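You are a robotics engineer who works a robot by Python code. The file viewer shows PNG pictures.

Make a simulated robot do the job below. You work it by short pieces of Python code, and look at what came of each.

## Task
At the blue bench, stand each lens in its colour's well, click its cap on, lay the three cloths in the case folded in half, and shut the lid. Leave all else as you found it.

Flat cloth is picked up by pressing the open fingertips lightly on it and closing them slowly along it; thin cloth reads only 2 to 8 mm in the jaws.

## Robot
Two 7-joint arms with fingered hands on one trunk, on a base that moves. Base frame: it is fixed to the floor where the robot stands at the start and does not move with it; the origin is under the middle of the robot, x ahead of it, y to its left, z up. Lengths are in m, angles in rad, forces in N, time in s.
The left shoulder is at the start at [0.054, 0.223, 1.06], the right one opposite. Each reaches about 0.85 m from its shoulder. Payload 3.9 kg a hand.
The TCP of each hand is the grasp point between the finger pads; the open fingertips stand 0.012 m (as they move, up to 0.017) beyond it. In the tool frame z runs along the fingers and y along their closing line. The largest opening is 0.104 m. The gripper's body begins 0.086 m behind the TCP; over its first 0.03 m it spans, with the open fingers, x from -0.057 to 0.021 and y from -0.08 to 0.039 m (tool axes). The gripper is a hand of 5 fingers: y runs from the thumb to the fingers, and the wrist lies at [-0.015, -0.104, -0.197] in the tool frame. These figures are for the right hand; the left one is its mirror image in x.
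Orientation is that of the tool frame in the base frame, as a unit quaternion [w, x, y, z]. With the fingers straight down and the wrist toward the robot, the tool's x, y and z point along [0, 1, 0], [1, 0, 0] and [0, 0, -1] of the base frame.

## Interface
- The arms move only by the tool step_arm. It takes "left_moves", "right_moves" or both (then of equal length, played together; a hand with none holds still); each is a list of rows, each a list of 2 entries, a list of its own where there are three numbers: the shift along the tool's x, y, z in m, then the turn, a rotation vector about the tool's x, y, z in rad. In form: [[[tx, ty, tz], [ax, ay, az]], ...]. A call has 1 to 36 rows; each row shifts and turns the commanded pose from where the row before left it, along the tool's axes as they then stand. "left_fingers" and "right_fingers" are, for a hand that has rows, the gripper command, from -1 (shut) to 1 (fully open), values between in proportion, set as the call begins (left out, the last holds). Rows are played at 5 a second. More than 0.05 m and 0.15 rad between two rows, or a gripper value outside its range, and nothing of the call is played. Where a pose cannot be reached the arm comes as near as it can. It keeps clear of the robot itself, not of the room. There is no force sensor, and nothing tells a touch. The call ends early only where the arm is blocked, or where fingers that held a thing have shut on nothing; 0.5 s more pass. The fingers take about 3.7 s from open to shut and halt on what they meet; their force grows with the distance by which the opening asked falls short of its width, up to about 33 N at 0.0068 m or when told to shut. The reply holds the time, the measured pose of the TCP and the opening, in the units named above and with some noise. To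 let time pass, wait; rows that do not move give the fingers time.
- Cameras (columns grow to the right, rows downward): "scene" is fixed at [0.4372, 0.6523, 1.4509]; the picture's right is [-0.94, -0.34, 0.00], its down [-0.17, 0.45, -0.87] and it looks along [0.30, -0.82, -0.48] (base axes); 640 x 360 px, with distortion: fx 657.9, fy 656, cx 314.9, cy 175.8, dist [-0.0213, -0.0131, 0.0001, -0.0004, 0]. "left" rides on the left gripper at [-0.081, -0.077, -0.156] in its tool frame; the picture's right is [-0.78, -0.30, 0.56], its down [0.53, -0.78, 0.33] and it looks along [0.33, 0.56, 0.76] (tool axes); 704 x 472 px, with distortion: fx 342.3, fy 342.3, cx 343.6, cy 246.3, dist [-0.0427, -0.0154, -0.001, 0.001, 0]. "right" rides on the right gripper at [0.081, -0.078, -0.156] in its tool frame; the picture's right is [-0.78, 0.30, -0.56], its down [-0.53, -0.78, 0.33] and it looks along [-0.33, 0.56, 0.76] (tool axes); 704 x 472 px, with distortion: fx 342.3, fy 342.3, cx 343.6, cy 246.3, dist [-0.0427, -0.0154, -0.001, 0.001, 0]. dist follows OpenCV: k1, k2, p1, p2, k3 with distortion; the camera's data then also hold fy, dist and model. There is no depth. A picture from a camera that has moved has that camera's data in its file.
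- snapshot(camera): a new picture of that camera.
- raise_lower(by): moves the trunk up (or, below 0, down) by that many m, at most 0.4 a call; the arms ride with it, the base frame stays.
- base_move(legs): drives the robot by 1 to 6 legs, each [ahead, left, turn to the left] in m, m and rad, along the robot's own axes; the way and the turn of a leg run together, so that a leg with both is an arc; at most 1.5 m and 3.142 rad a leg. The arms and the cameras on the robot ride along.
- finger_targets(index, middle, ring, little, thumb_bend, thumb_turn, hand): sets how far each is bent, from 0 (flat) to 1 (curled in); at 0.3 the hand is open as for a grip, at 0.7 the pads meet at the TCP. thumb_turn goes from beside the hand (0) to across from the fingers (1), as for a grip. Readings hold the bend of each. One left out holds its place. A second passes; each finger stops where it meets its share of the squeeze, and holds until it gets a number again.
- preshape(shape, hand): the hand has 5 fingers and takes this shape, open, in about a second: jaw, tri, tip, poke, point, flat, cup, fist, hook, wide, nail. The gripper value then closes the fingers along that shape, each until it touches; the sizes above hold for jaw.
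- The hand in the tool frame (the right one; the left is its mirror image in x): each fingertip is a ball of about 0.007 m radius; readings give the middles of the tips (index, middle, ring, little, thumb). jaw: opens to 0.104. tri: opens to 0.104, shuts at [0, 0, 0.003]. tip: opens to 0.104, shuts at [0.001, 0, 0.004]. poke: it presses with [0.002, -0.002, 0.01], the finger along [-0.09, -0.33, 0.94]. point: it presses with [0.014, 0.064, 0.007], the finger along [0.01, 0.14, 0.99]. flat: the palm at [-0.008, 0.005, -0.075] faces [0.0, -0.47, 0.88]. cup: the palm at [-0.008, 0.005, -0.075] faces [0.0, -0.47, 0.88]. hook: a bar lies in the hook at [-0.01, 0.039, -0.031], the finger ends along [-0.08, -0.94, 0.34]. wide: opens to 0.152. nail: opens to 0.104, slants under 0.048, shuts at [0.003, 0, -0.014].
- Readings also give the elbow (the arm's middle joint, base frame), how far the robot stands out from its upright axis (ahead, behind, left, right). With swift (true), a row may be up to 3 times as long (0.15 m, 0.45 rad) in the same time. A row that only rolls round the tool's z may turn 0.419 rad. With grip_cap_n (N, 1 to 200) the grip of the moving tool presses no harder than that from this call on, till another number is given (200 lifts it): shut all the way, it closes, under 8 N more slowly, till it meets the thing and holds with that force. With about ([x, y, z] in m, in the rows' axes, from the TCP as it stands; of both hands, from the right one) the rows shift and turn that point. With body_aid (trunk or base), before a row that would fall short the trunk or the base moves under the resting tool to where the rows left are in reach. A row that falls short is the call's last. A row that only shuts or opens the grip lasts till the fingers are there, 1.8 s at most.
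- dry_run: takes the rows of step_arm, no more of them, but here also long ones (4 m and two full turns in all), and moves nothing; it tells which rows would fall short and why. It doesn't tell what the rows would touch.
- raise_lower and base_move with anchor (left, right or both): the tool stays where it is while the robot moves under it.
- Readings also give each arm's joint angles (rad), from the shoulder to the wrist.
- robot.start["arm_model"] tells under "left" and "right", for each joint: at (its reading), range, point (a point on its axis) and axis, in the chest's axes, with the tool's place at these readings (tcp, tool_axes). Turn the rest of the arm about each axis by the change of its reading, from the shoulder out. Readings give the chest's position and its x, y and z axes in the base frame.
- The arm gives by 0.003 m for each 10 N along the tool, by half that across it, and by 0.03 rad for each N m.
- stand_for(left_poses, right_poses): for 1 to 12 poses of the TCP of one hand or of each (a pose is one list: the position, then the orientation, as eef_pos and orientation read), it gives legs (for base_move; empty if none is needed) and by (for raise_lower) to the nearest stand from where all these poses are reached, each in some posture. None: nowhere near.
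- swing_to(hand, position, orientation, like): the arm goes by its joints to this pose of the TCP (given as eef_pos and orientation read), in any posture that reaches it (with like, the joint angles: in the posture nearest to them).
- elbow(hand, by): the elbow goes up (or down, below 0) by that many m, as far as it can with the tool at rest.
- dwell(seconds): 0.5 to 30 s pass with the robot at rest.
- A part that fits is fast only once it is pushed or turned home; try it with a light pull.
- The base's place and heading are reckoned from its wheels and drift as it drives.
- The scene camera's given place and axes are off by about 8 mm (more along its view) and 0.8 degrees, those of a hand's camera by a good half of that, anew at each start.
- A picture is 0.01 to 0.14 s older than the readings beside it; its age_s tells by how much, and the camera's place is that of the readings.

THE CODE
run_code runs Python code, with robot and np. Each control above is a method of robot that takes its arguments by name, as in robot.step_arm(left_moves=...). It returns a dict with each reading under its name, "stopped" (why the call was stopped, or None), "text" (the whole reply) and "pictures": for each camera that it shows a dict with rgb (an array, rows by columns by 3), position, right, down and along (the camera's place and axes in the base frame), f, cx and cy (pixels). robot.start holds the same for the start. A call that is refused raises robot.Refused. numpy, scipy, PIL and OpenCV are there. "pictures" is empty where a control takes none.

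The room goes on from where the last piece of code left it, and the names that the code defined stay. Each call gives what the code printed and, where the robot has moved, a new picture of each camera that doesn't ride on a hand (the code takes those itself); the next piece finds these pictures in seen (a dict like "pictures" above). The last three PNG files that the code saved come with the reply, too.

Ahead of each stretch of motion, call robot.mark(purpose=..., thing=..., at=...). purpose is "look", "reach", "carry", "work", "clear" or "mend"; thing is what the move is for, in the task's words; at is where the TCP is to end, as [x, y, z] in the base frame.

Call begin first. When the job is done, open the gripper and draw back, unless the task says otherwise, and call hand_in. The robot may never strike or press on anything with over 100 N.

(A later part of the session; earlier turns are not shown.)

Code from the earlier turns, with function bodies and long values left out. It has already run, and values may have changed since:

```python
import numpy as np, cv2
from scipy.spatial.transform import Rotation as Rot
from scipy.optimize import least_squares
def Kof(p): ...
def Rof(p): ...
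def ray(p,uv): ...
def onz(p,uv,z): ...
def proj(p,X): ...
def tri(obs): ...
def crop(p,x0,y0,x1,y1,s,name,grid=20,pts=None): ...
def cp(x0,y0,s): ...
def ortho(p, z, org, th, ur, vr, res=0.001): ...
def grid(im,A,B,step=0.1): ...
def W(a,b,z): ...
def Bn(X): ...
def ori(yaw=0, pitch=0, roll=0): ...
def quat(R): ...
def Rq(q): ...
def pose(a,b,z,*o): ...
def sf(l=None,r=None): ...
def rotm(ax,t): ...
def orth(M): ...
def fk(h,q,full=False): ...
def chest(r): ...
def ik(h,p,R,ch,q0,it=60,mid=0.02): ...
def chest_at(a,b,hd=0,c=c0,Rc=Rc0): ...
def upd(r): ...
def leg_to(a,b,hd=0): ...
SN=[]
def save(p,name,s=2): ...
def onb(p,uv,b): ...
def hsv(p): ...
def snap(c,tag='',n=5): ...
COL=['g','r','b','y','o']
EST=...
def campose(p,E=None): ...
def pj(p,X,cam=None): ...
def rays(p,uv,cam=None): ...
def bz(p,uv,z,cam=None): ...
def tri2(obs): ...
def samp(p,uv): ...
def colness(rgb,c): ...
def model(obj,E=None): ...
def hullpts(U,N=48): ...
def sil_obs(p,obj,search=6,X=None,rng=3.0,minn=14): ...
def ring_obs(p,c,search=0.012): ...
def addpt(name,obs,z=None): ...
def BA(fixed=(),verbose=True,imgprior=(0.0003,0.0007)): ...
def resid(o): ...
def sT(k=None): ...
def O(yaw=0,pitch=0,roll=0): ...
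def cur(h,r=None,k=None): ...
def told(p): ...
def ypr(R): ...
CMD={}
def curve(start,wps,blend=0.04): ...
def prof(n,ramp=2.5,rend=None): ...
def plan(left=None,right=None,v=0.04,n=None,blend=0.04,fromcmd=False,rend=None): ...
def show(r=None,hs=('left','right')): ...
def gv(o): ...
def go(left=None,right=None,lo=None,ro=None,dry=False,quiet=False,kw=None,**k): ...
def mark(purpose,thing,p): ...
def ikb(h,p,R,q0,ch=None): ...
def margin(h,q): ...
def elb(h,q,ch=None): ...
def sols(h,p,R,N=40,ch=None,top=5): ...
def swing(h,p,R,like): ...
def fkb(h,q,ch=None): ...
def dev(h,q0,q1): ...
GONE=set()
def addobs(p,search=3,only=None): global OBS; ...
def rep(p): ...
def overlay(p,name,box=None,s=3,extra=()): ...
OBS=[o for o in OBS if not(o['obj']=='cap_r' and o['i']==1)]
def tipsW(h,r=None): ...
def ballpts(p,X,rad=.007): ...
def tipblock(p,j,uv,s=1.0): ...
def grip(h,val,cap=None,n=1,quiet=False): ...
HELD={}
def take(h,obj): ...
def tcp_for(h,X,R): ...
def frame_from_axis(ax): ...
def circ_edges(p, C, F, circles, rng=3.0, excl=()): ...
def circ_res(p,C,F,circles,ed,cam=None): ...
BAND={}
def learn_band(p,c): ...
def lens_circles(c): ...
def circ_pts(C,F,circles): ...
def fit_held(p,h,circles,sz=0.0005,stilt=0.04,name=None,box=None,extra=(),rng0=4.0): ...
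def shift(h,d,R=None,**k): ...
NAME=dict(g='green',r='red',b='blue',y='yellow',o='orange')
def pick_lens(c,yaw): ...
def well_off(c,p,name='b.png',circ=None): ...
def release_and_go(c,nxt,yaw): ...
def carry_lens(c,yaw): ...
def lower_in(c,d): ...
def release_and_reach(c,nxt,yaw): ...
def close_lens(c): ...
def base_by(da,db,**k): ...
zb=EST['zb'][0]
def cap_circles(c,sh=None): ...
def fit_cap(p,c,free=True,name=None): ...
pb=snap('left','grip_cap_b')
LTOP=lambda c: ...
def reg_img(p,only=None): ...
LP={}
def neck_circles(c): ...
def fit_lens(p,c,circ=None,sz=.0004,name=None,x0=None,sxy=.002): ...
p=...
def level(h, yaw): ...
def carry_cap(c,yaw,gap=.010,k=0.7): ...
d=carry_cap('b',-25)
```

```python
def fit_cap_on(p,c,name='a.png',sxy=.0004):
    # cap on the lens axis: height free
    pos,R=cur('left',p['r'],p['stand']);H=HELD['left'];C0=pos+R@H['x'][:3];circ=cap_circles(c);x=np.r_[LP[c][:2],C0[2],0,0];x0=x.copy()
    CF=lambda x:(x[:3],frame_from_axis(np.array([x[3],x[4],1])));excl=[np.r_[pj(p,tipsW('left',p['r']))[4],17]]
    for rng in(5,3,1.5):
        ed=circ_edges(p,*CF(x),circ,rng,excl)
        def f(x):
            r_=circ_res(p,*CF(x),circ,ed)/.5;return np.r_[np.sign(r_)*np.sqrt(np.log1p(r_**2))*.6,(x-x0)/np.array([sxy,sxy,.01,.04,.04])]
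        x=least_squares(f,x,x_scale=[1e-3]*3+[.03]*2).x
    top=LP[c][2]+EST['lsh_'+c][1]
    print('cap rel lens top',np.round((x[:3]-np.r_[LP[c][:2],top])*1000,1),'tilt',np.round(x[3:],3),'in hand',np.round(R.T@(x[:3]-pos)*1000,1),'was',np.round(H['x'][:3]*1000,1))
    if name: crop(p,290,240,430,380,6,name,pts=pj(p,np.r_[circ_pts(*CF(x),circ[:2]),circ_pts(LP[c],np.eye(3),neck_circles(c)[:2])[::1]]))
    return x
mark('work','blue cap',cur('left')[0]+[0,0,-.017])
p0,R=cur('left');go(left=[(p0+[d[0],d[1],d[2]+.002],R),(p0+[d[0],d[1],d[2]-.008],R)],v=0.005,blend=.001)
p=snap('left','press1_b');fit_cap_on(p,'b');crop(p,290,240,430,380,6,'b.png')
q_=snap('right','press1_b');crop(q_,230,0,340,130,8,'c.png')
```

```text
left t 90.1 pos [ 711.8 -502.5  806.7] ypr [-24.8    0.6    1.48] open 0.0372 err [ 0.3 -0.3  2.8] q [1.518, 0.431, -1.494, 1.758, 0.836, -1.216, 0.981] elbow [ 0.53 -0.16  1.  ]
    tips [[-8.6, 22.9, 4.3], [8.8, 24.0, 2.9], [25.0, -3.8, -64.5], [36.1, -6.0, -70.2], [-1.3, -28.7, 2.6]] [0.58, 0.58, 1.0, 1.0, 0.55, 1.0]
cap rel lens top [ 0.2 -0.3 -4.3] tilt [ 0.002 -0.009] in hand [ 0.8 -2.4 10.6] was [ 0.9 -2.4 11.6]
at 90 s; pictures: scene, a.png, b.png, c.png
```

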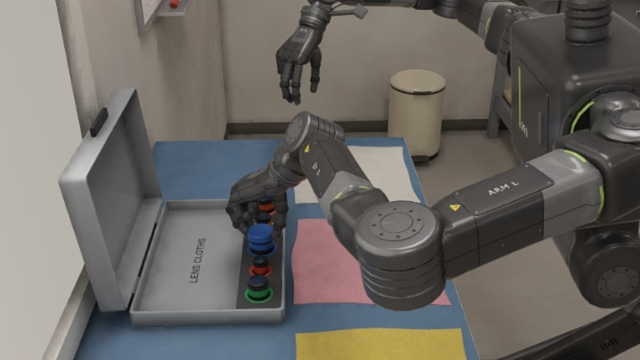

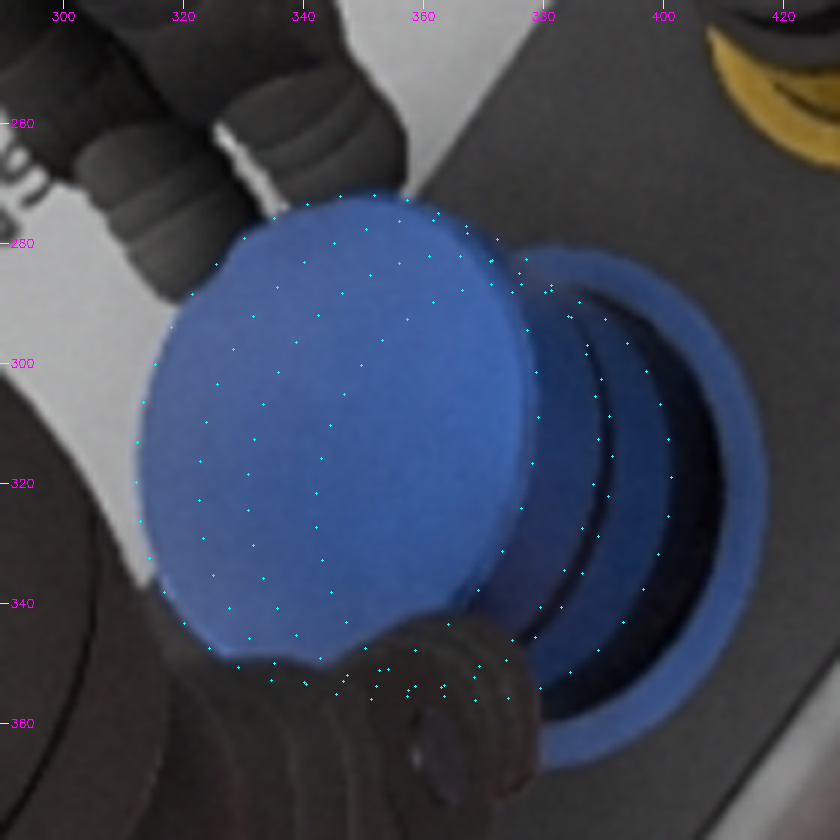

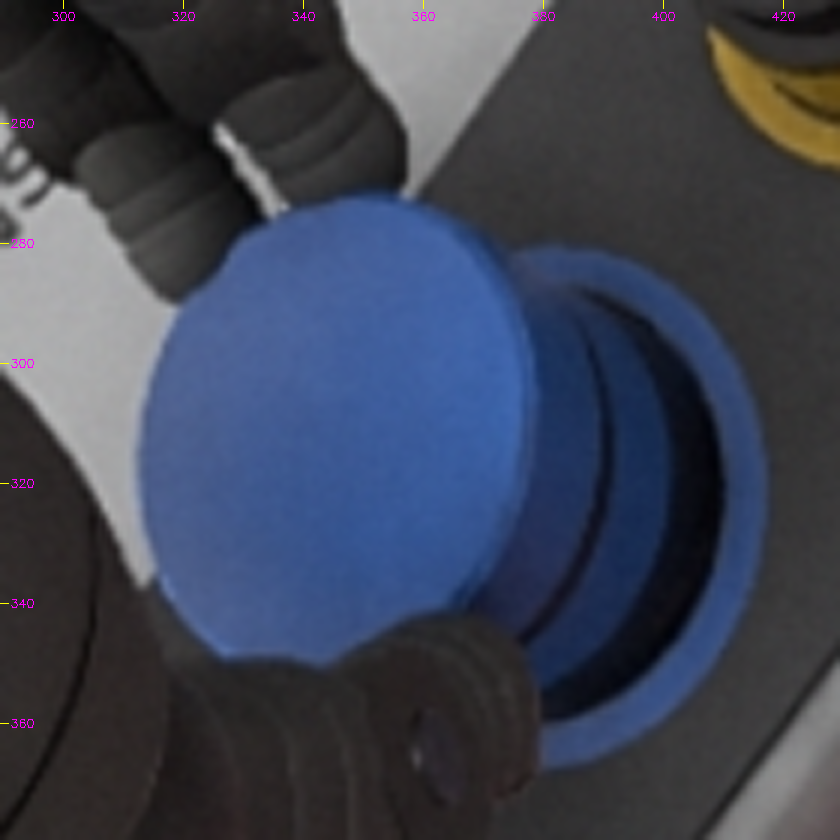

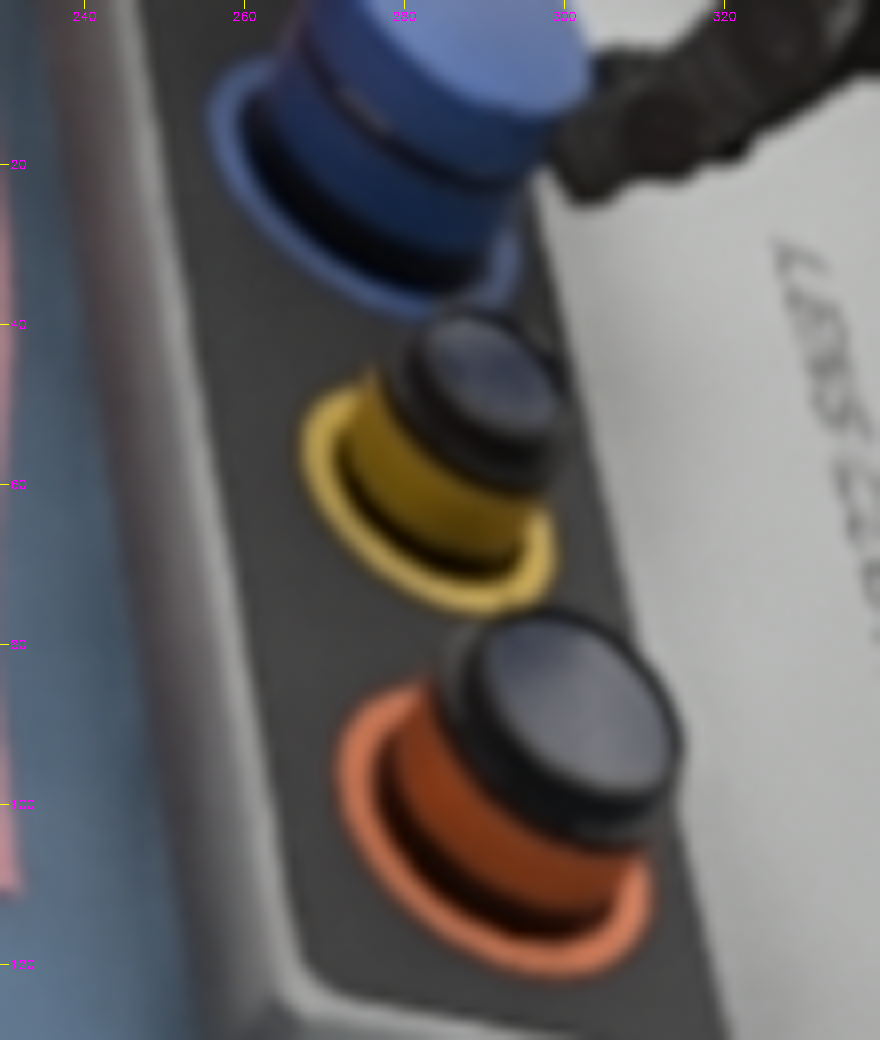

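```python
def cshift(h,d,**k):
    p_,R_=CMD[h];return go(**{h:[(p_+np.array(d),R_)]},fromcmd=True,**k)
r=cshift('left',[0,0,-.004],n=3)
p=snap('left','press2_b');fit_cap_on(p,'b')
q_=snap('right','press2_b');crop(q_,230,0,340,130,8,'c.png')
```

```text
left t 91.0 pos [ 711.9 -503.   805.7] ypr [-24.88   0.77   1.48] open 0.0372 err [ 0.3 -0.8  5.8] q [1.515, 0.431, -1.494, 1.756, 0.831, -1.213, 0.981] elbow [ 0.53 -0.16  1.  ]
    tips [[-8.0, 23.0, 4.1], [9.1, 22.7, 2.7], [25.0, -3.8, -64.5], [36.1, -6.0, -70.2], [0.9, -29.1, 3.4]] [0.58, 0.58, 1.0, 1.0, 0.55, 1.0]
cap rel lens top [ 0.1 -0.3 -4.2] tilt [ 0.003 -0.007] in hand [ 1.3 -2.7  9.6] was [ 0.9 -2.4 11.6]
at 91 s; pictures: scene, a.png, c.png
```

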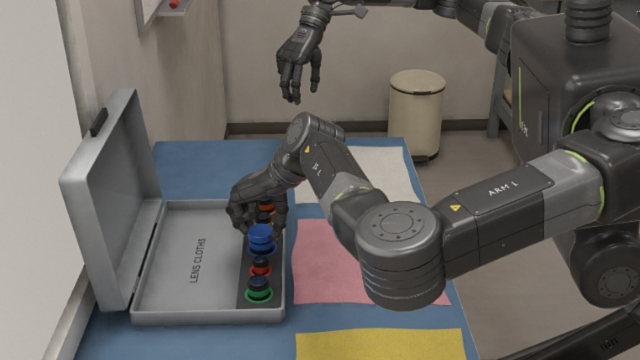

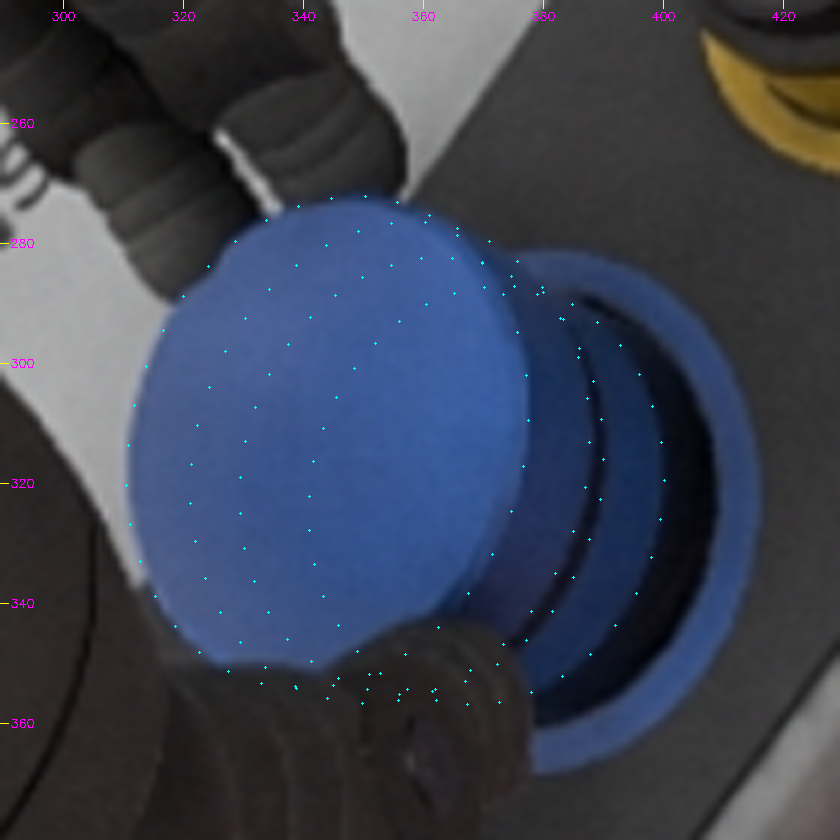

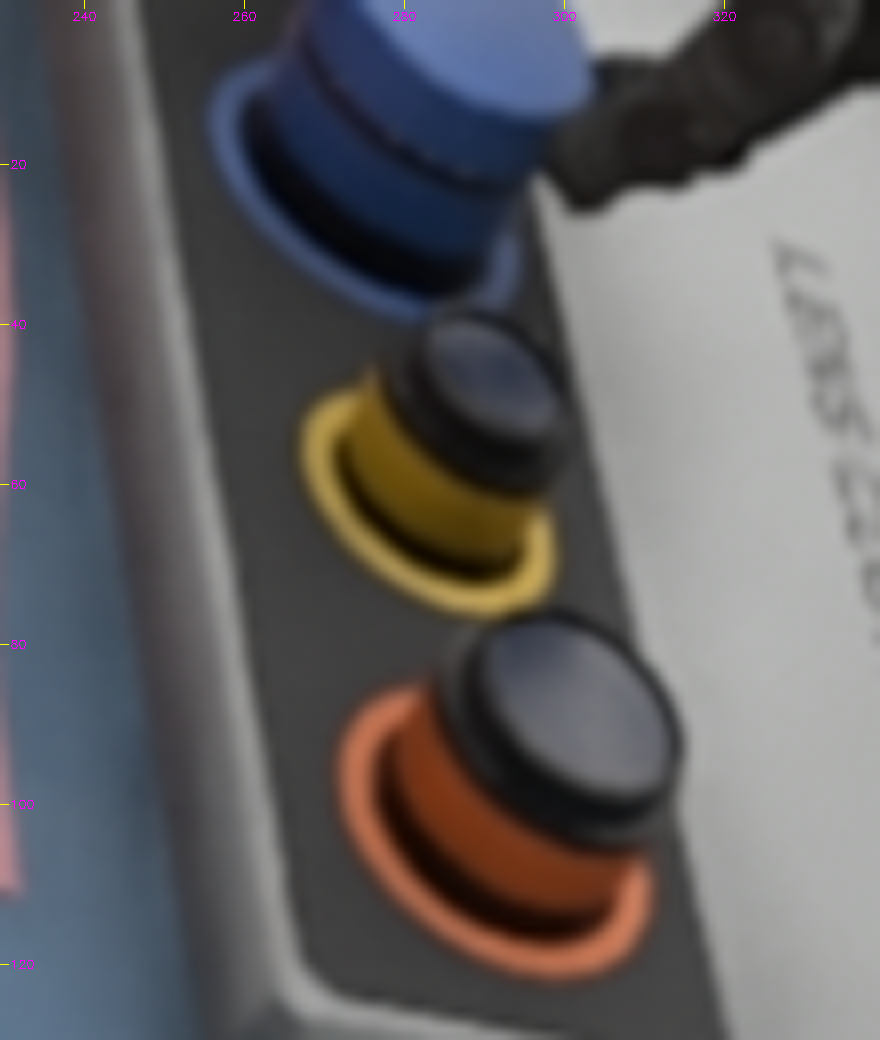

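```python
r=cshift('left',[0,0,.012],n=4)
p=snap('left','pull_b');xc=fit_cap_on(p,'b');crop(p,290,240,430,380,6,'b.png')
q_=snap('right','pull_b');crop(q_,230,0,340,130,8,'c.png')
```

```text
left t 92.2 pos [ 711.9 -501.8  812.4] ypr [-24.8    0.6    1.64] open 0.0361 err [0.4 0.5 0.5] q [1.525, 0.433, -1.484, 1.763, 0.846, -1.229, 0.976] elbow [ 0.53 -0.16  1.  ]
    tips [[-8.2, 22.6, 4.7], [8.8, 24.0, 4.1], [25.0, -3.8, -64.5], [36.1, -6.0, -70.2], [1.0, -29.0, 2.8]] [0.58, 0.57, 1.0, 1.0, 0.55, 1.0]
cap rel lens top [-0.2  0.4  1.5] tilt [0.001 0.007] in hand [ 0.6 -2.8 10.5] was [ 0.9 -2.4 11.6]
at 92 s; pictures: scene, a.png, b.png, c.png
```

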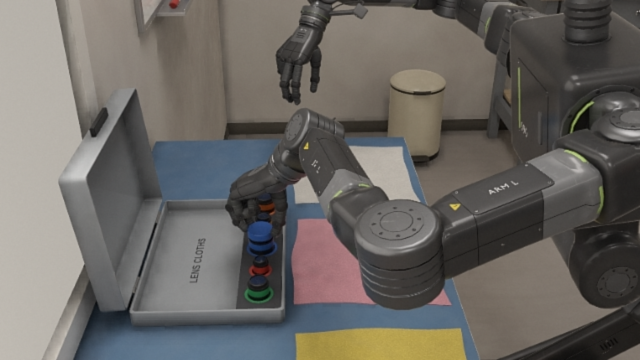

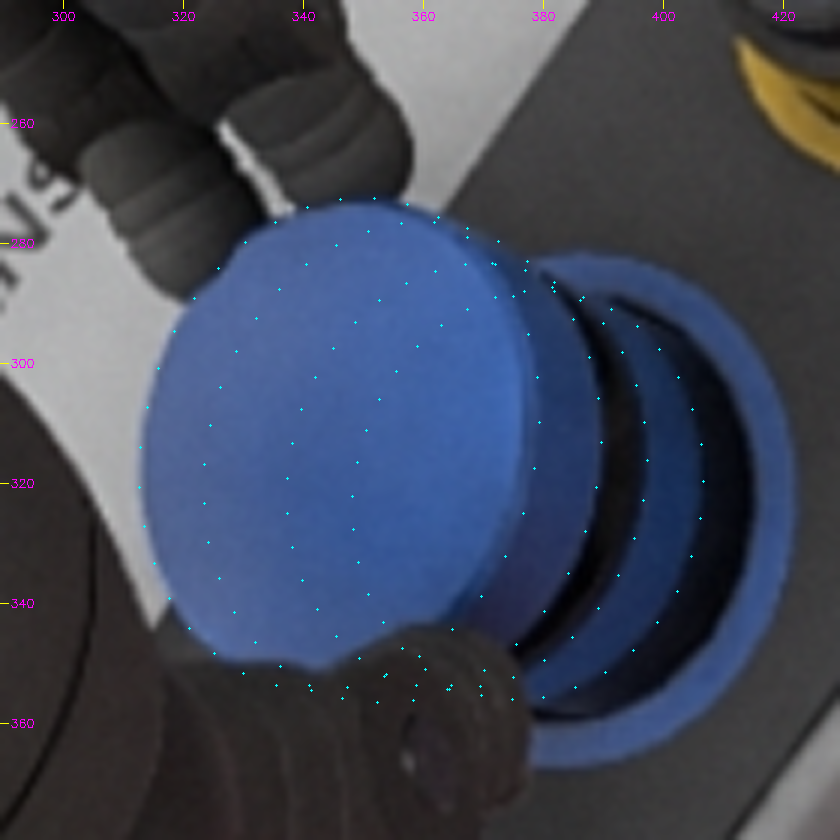

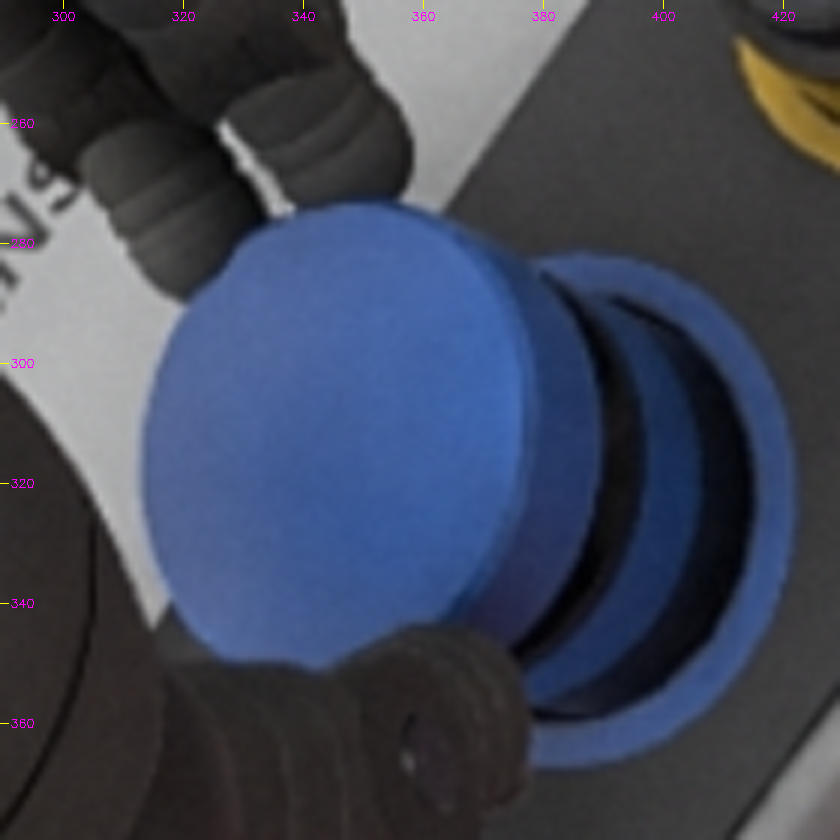

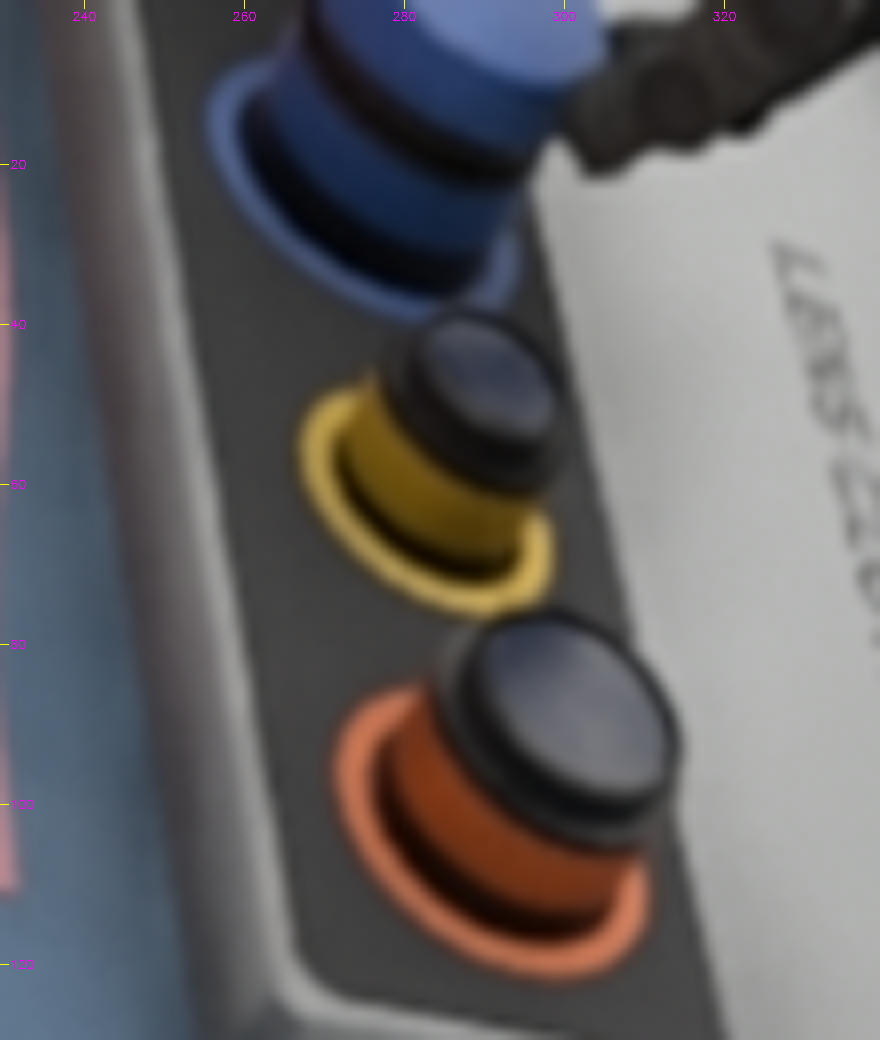

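```python
p0,R=CMD['left']
go(left=[(p0+[0,0,.005],R)],fromcmd=True,n=2,quiet=True)
go(left=[(p0+[0,-.0002,-.009],R)],fromcmd=True,n=4)
r=go(left=[(p0+[0,-.0002,-.015],R)],fromcmd=True,n=4,lo=0.0,kw=dict(grip_cap_n=28))
p=snap('left','press3_b');xc=fit_cap_on(p,'b')
q_=snap('right','press3_b');crop(q_,230,0,340,130,8,'c.png')
```

```text
left t 94.3 pos [ 711.6 -502.6  806.1] ypr [-24.8    0.68   1.56] open 0.0372 err [ 0.  -0.2  3.2] q [1.51, 0.431, -1.485, 1.759, 0.829, -1.22, 0.977] elbow [ 0.53 -0.16  1.  ]
    tips [[-9.3, 23.1, 3.9], [8.5, 22.7, 2.7], [25.0, -3.8, -64.5], [36.1, -6.0, -70.2], [-0.2, -28.2, 3.2]] [0.58, 0.58, 1.0, 1.0, 0.55, 1.0]
left t 95.3 pos [ 711.6 -502.9  804. ] ypr [-24.8    0.77   1.48] open 0.0327 err [ 0.  -0.5  7.1] q [1.504, 0.429, -1.487, 1.754, 0.822, -1.215, 0.977] elbow [ 0.53 -0.16  1.  ]
    tips [[-10.5, 21.4, 2.9], [7.4, 22.5, 2.3], [25.0, -3.8, -64.5], [36.1, -6.0, -70.2], [0.1, -27.7, 3.6]] [0.59, 0.58, 1.0, 1.0, 0.55, 1.0]
cap rel lens top [ 0.   0.1 -5.3] tilt [ 0.007 -0.01 ] in hand [ 1.7 -2.7  8.9] was [ 0.9 -2.4 11.6]
at 95 s; pictures: scene, a.png, c.png
```

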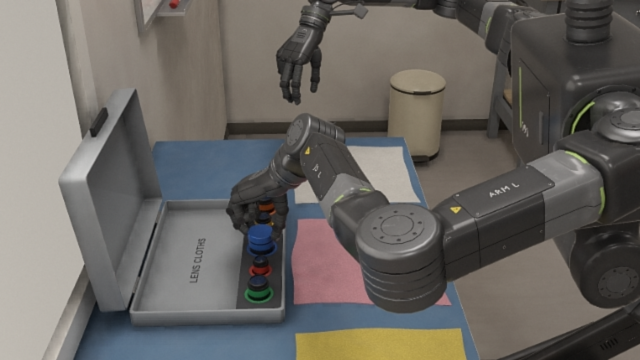

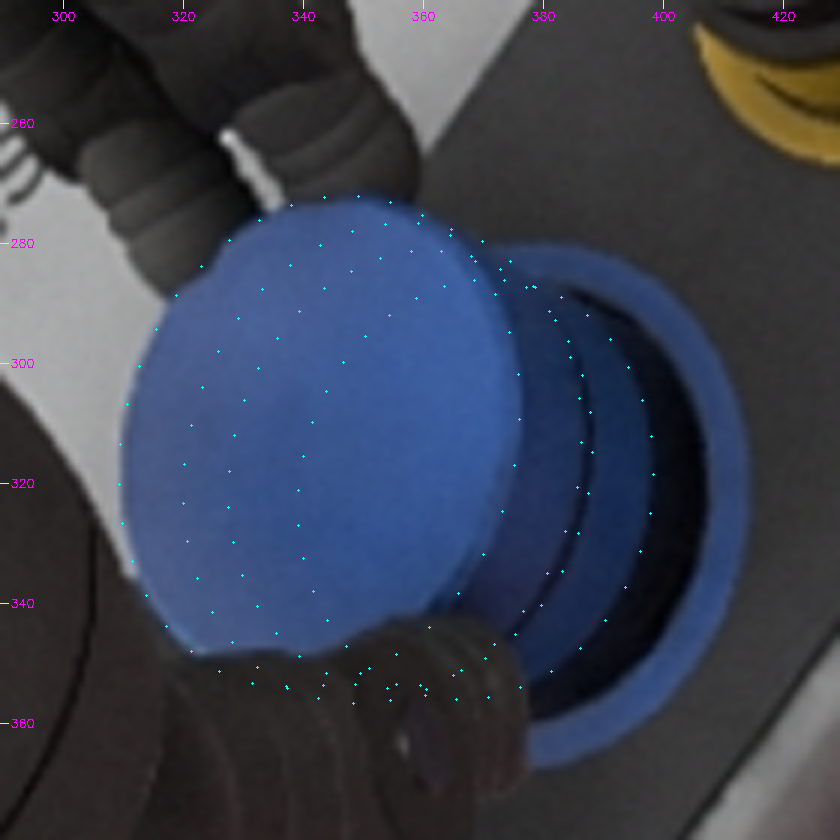

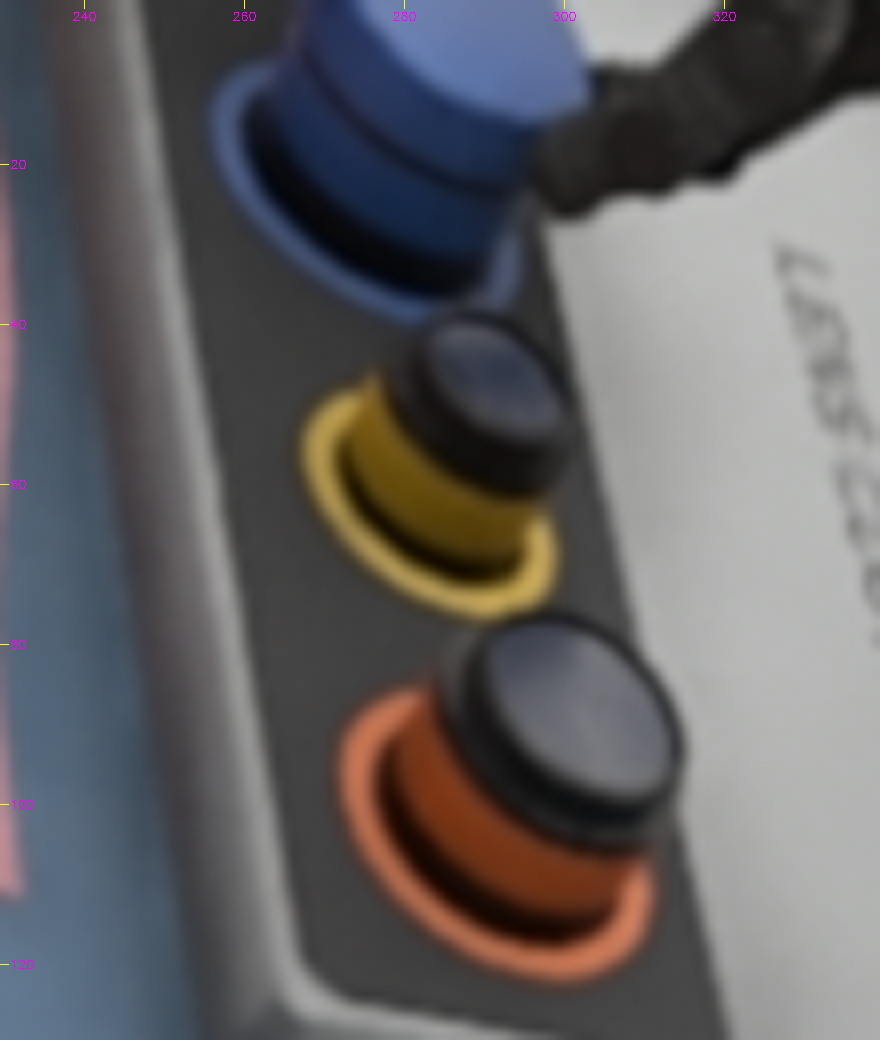

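```python
r=cshift('left',[0,0,.013],n=4)
p=snap('left','pull_b');xc=fit_cap_on(p,'b');crop(p,290,240,430,380,6,'b.png')
q_=snap('right','pull_b');crop(q_,230,0,340,130,8,'c.png')
```

```text
left t 96.6 pos [ 711.7 -502.   810.3] ypr [-24.79   0.44   1.47] open 0.0331 err [0.1 0.4 0.4] q [1.515, 0.433, -1.477, 1.763, 0.838, -1.23, 0.972] elbow [ 0.53 -0.16  1.  ]
    tips [[-8.9, 22.2, 3.9], [9.2, 22.5, 3.2], [25.0, -3.8, -64.5], [36.1, -6.0, -70.2], [-1.2, -28.5, 3.1]] [0.58, 0.58, 1.0, 1.0, 0.55, 1.0]
cap rel lens top [ 0.2  0.4 -0.4] tilt [0.004 0.01 ] in hand [ 1.1 -2.4 10.4] was [ 0.9 -2.4 11.6]
at 97 s; pictures: scene, a.png, b.png, c.png
```

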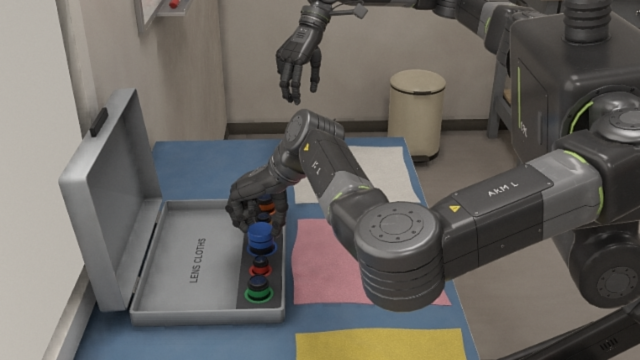

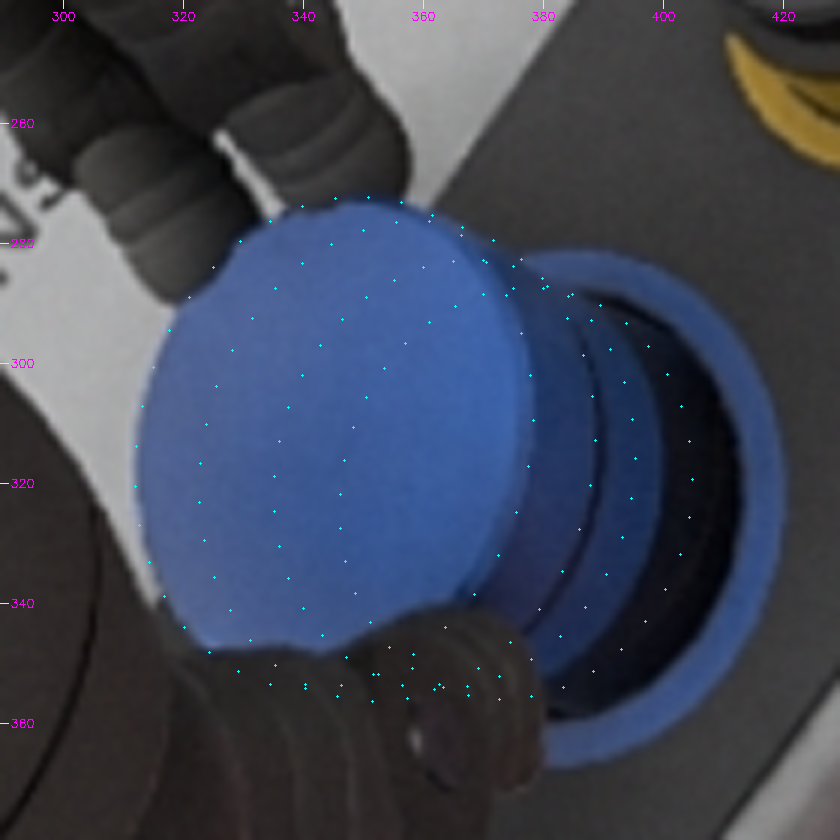

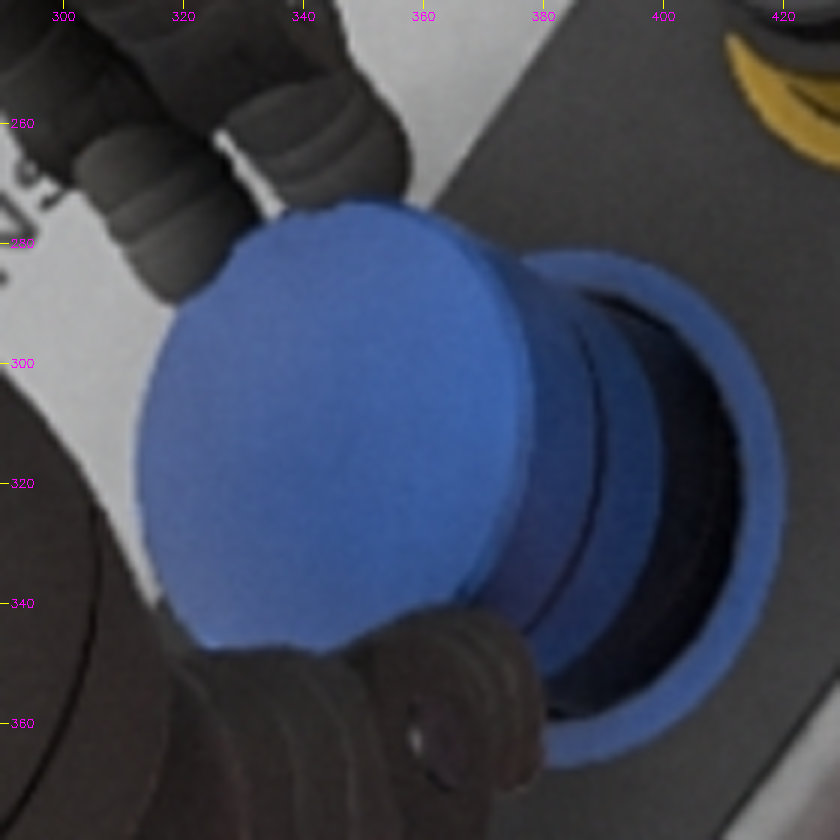

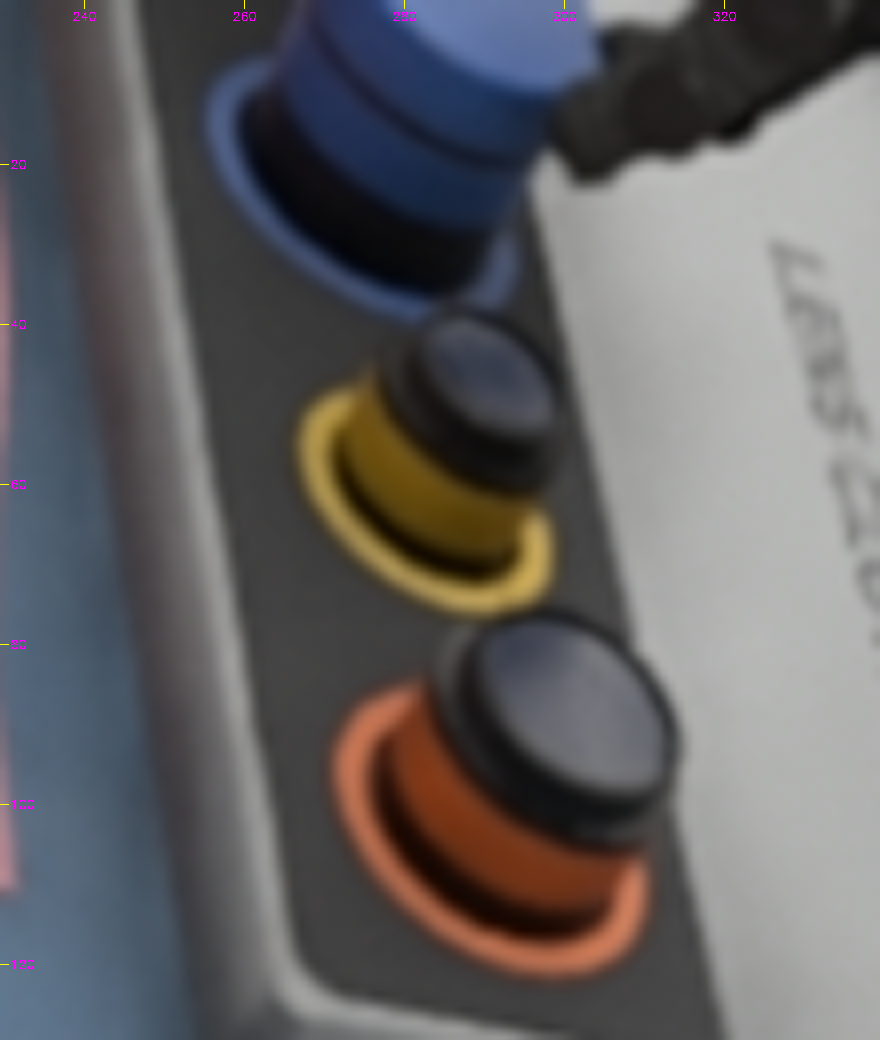

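```python
for c in 'grybo':
    if c!='b': EST['csh_'+c]=np.array([EST['lsh_'+c][0]+.0016,.010])
def setdown_and_reach(c,nxt,yaw,dz=-.0053):
    cshift('left',[0,0,dz],n=2,quiet=True)
    p0,_=cur('left');mark('clear',NAME[c]+' cap',p0+[0,0,.05])
    grip('left',gv(2*EST['csh_'+c][0]+.012),quiet=True);p=snap('left','capped_'+c);fit_cap_on(p,c,name='c.png')
    if nxt is None:return
    cb=np.r_[EST['cap_'+nxt],EST['zb'][0]];mark('reach',NAME[nxt]+' cap',cb+[0,0,.011])
    go(left=[(np.r_[p0[:2],.86],None),(np.r_[cb[:2],.85],O(yaw)),(cb+[0,0,.0112],O(yaw))],lo=2*EST['csh_'+nxt][0]+.014,blend=.04,rend=6)
    p=snap('left','at_cap_'+nxt);fit_cap(p,nxt,free=False,name='a.png');print('tips over bench',np.round((tipsW('left')[[0,1,4],2]-EST['zb'][0])*1000,1))
    pos,R=cur('left');print('cap in tool',np.round(R.T@(np.r_[EST['cap_'+nxt],EST['zb'][0]]-pos)*1000,1))
co=np.r_[EST['cap_o'],zb]
_=go(left=[(np.array([.71,-.5,.86]),None),(np.r_[co[:2],.85],O(0)),(co+[0,0,.0112],O(0))],dry=True)
setdown_and_reach('b','o',0)
```

```text
15 rows: every row is in reach
left fingertips at the last pose, as now bent (base frame): [[0.931, 0.142, 0.75], [0.926, 0.158, 0.751], [0.895, 0.163, 0.819], [0.888, 0.173, 0.824], [0.882, 0.13, 0.75]]
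cap rel lens top [ 0.1 -0.1 -5.2] tilt [ 0.004 -0.006] in hand [ 1.  -1.7  9.1] was [ 0.9 -2.4 11.6]
left t 103.4 pos [ 896.3 -199.5  753.8] ypr [-0.04  0.12  0.22] open 0.0543 err [1.5 0.5 0.5] q [1.454, 0.606, -1.381, 0.929, 1.114, -0.855, 0.431] elbow [ 0.5  -0.11  0.99]
    tips [[-9.6, 33.5, 4.3], [8.8, 35.0, 3.4], [24.7, -7.3, -56.0], [38.2, -9.2, -62.0], [-0.2, -34.7, 2.6]] [0.49, 0.49, 0.95, 0.96, 0.51, 1.0]
cap o [ 895.3 -200.1   20.3   10. ] was [ 894.8 -200.1   20.2   10. ] 94
tips over bench [7.5 8.4 9. ]
cap in tool [-0.6 -1.  11.7]
at 103 s; pictures: scene, c.png, a.png
```

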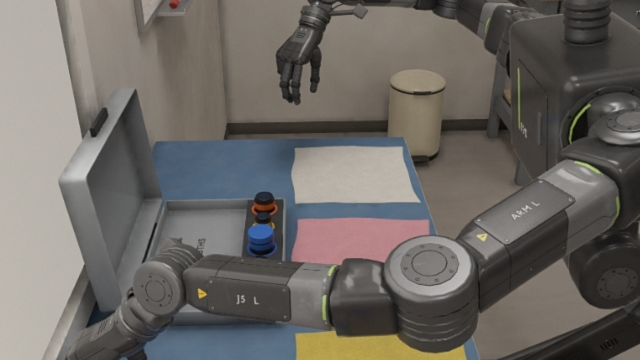

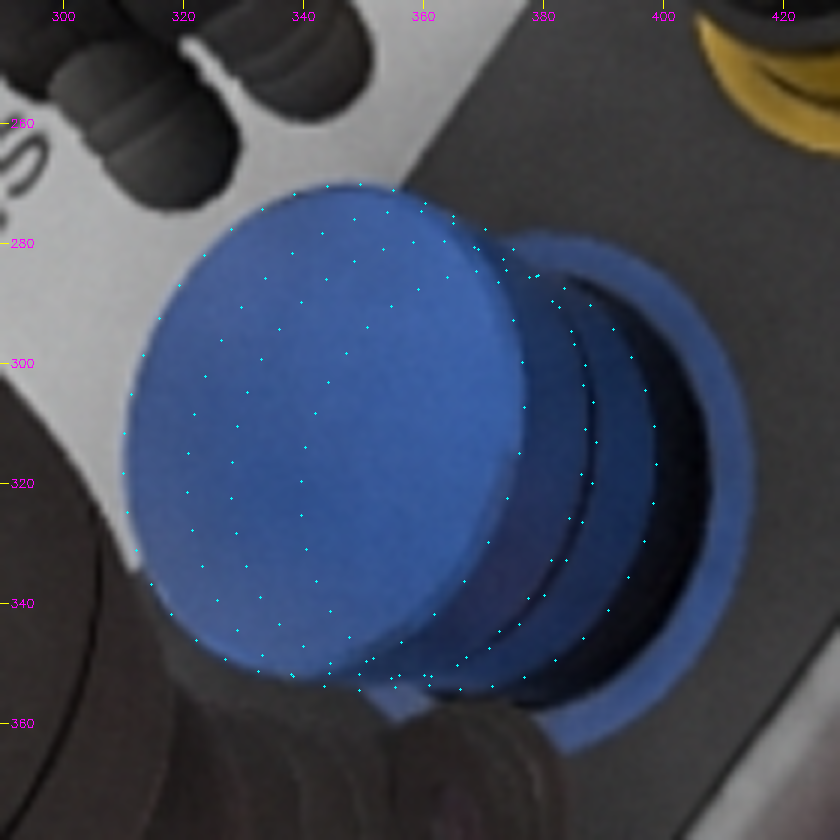

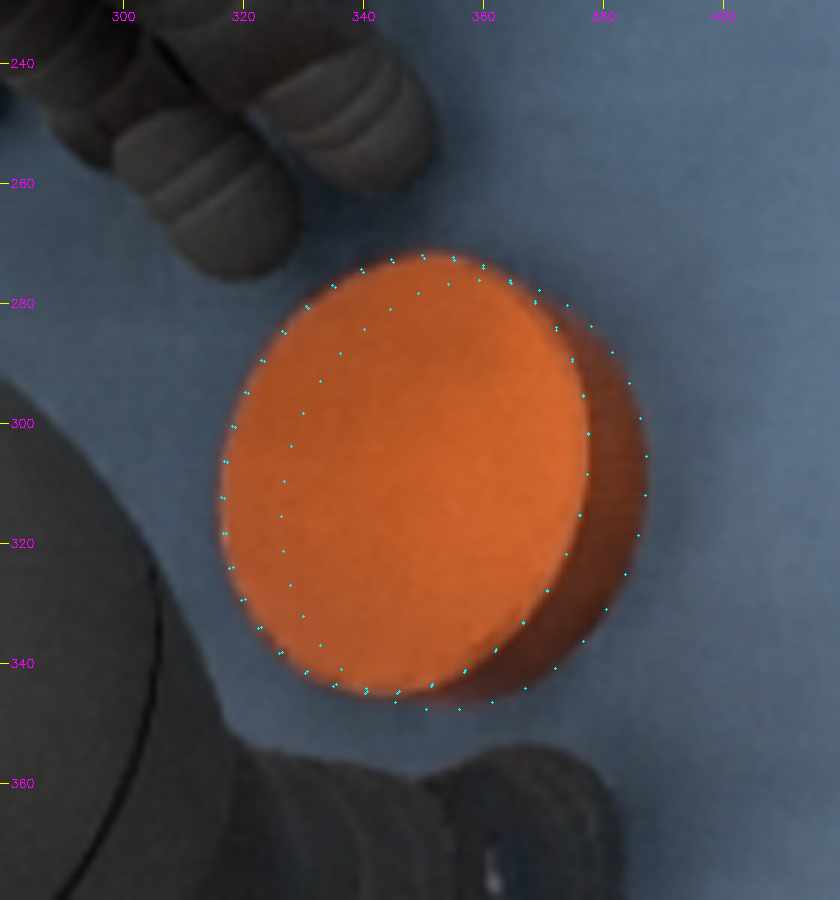

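```python
def close_cap(c):
    r=grip('left',-1,cap=15);pb=snap('left','grip_cap_'+c);GONE.add('cap_'+c);take('left','cap_'+c)
    fit_held(pb,'left',cap_circles(c),name='a.png');return r['left_opening']
def carry_cap(c,yaw,gap=.008,k=0.6,via=None):
    top=LP[c]+[0,0,EST['lsh_'+c][1]];Rt=(Rot.from_rotvec(k*Rot.from_matrix(level('left',yaw)@O(yaw).T).as_rotvec()).as_matrix())@O(yaw);p0,R0_=cur('left');tgt=tcp_for('left',top+[0,0,gap],Rt)
    mark('carry',NAME[c]+' cap',tcp_for('left',top-[0,0,.005],Rt))
    w=[(np.r_[p0[:2],.855],None)]+([(np.r_[via,.858],O((yaw+ypr(R0_)[0]*2)/3))] if via is not None else [])+[(np.r_[tgt[:2],.858],Rt),(tgt,Rt)]
    go(left=w,blend=.04,rend=4)
    p=snap('left','cap_over_'+c);reg_img(p)
    x=fit_lens(p,c,circ=neck_circles(c)[:2],x0=LP[c],sz=.0003,sxy=.0009)
    C,F=fit_held(p,'left',cap_circles(c),sz=.0006,name='b.png',extra=[circ_pts(x,np.eye(3),neck_circles(c)[:3])])
    LP[c]=x;d=x+[0,0,EST['lsh_'+c][1]]-C;print('off',np.round(d*1000,2));return d
op=close_cap('o')
if abs(op-(2*EST['csh_o'][0]-.007))<.006: d=carry_cap('o',-35,via=[.81,-.29])
```

```text
left t 105.2 pos [ 896.3 -200.1  753.9] ypr [-0.04  0.12  0.22] open 0.0323 err [ 1.5 -0.1  0.6] q [1.454, 0.604, -1.382, 0.93, 1.112, -0.857, 0.435] elbow [ 0.5  -0.11  0.99]
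    tips [[-8.9, 21.9, 4.4], [8.9, 23.2, 3.9], [24.7, -7.5, -62.4], [36.6, -8.1, -67.0], [-0.7, -25.3, 3.0]] [0.58, 0.58, 0.99, 1.0, 0.57, 1.0]
in hand [ 0.  -1.  11.8  0.   0. ]
held [  0.9  -0.9  11.6 -23.8  15.2] +- [ 0.3  0.3  0.4 11.9 13.9] [(20, -0.21), (39, -0.1), (21, 0.13)]
 bottom at [ 895.5 -199.2  742.3] axis [ 0.015 -0.024  1.   ]
left t 109.3 pos [ 709.8 -628.6  820.7] ypr [-35.03   0.49  -0.68] open 0.0319 err [-0.5  0.4  1.6] q [1.548, 0.115, -1.477, 1.475, 0.927, -1.147, 0.84] elbow [ 0.55 -0.26  1.  ]
    tips [[-8.9, 21.9, 4.4], [9.8, 22.9, 3.8], [24.9, -4.4, -64.9], [36.9, -6.4, -70.0], [-0.7, -25.3, 3.0]] [0.58, 0.58, 1.0, 1.0, 0.57, 1.0]
img 60 [0. 0. 0. 0. 0. 0.] []
lens o [ 711.1 -627.5  756. ] rel well [  0.5   0.1 -15.5] [(28, 0.04), (24, -0.05)]
held [ 1.4 -0.  11.5  1.3 17.6] +- [ 0.3  0.3  0.5 12.3 14.4] [(20, -0.31), (37, -0.06), (18, 0.24)]
 bottom at [ 710.6 -627.6  809.2] axis [0.019 0.007 1.   ]
off [ 0.48  0.06 -9.56]
at 109 s; pictures: scene, a.png, b.png
```

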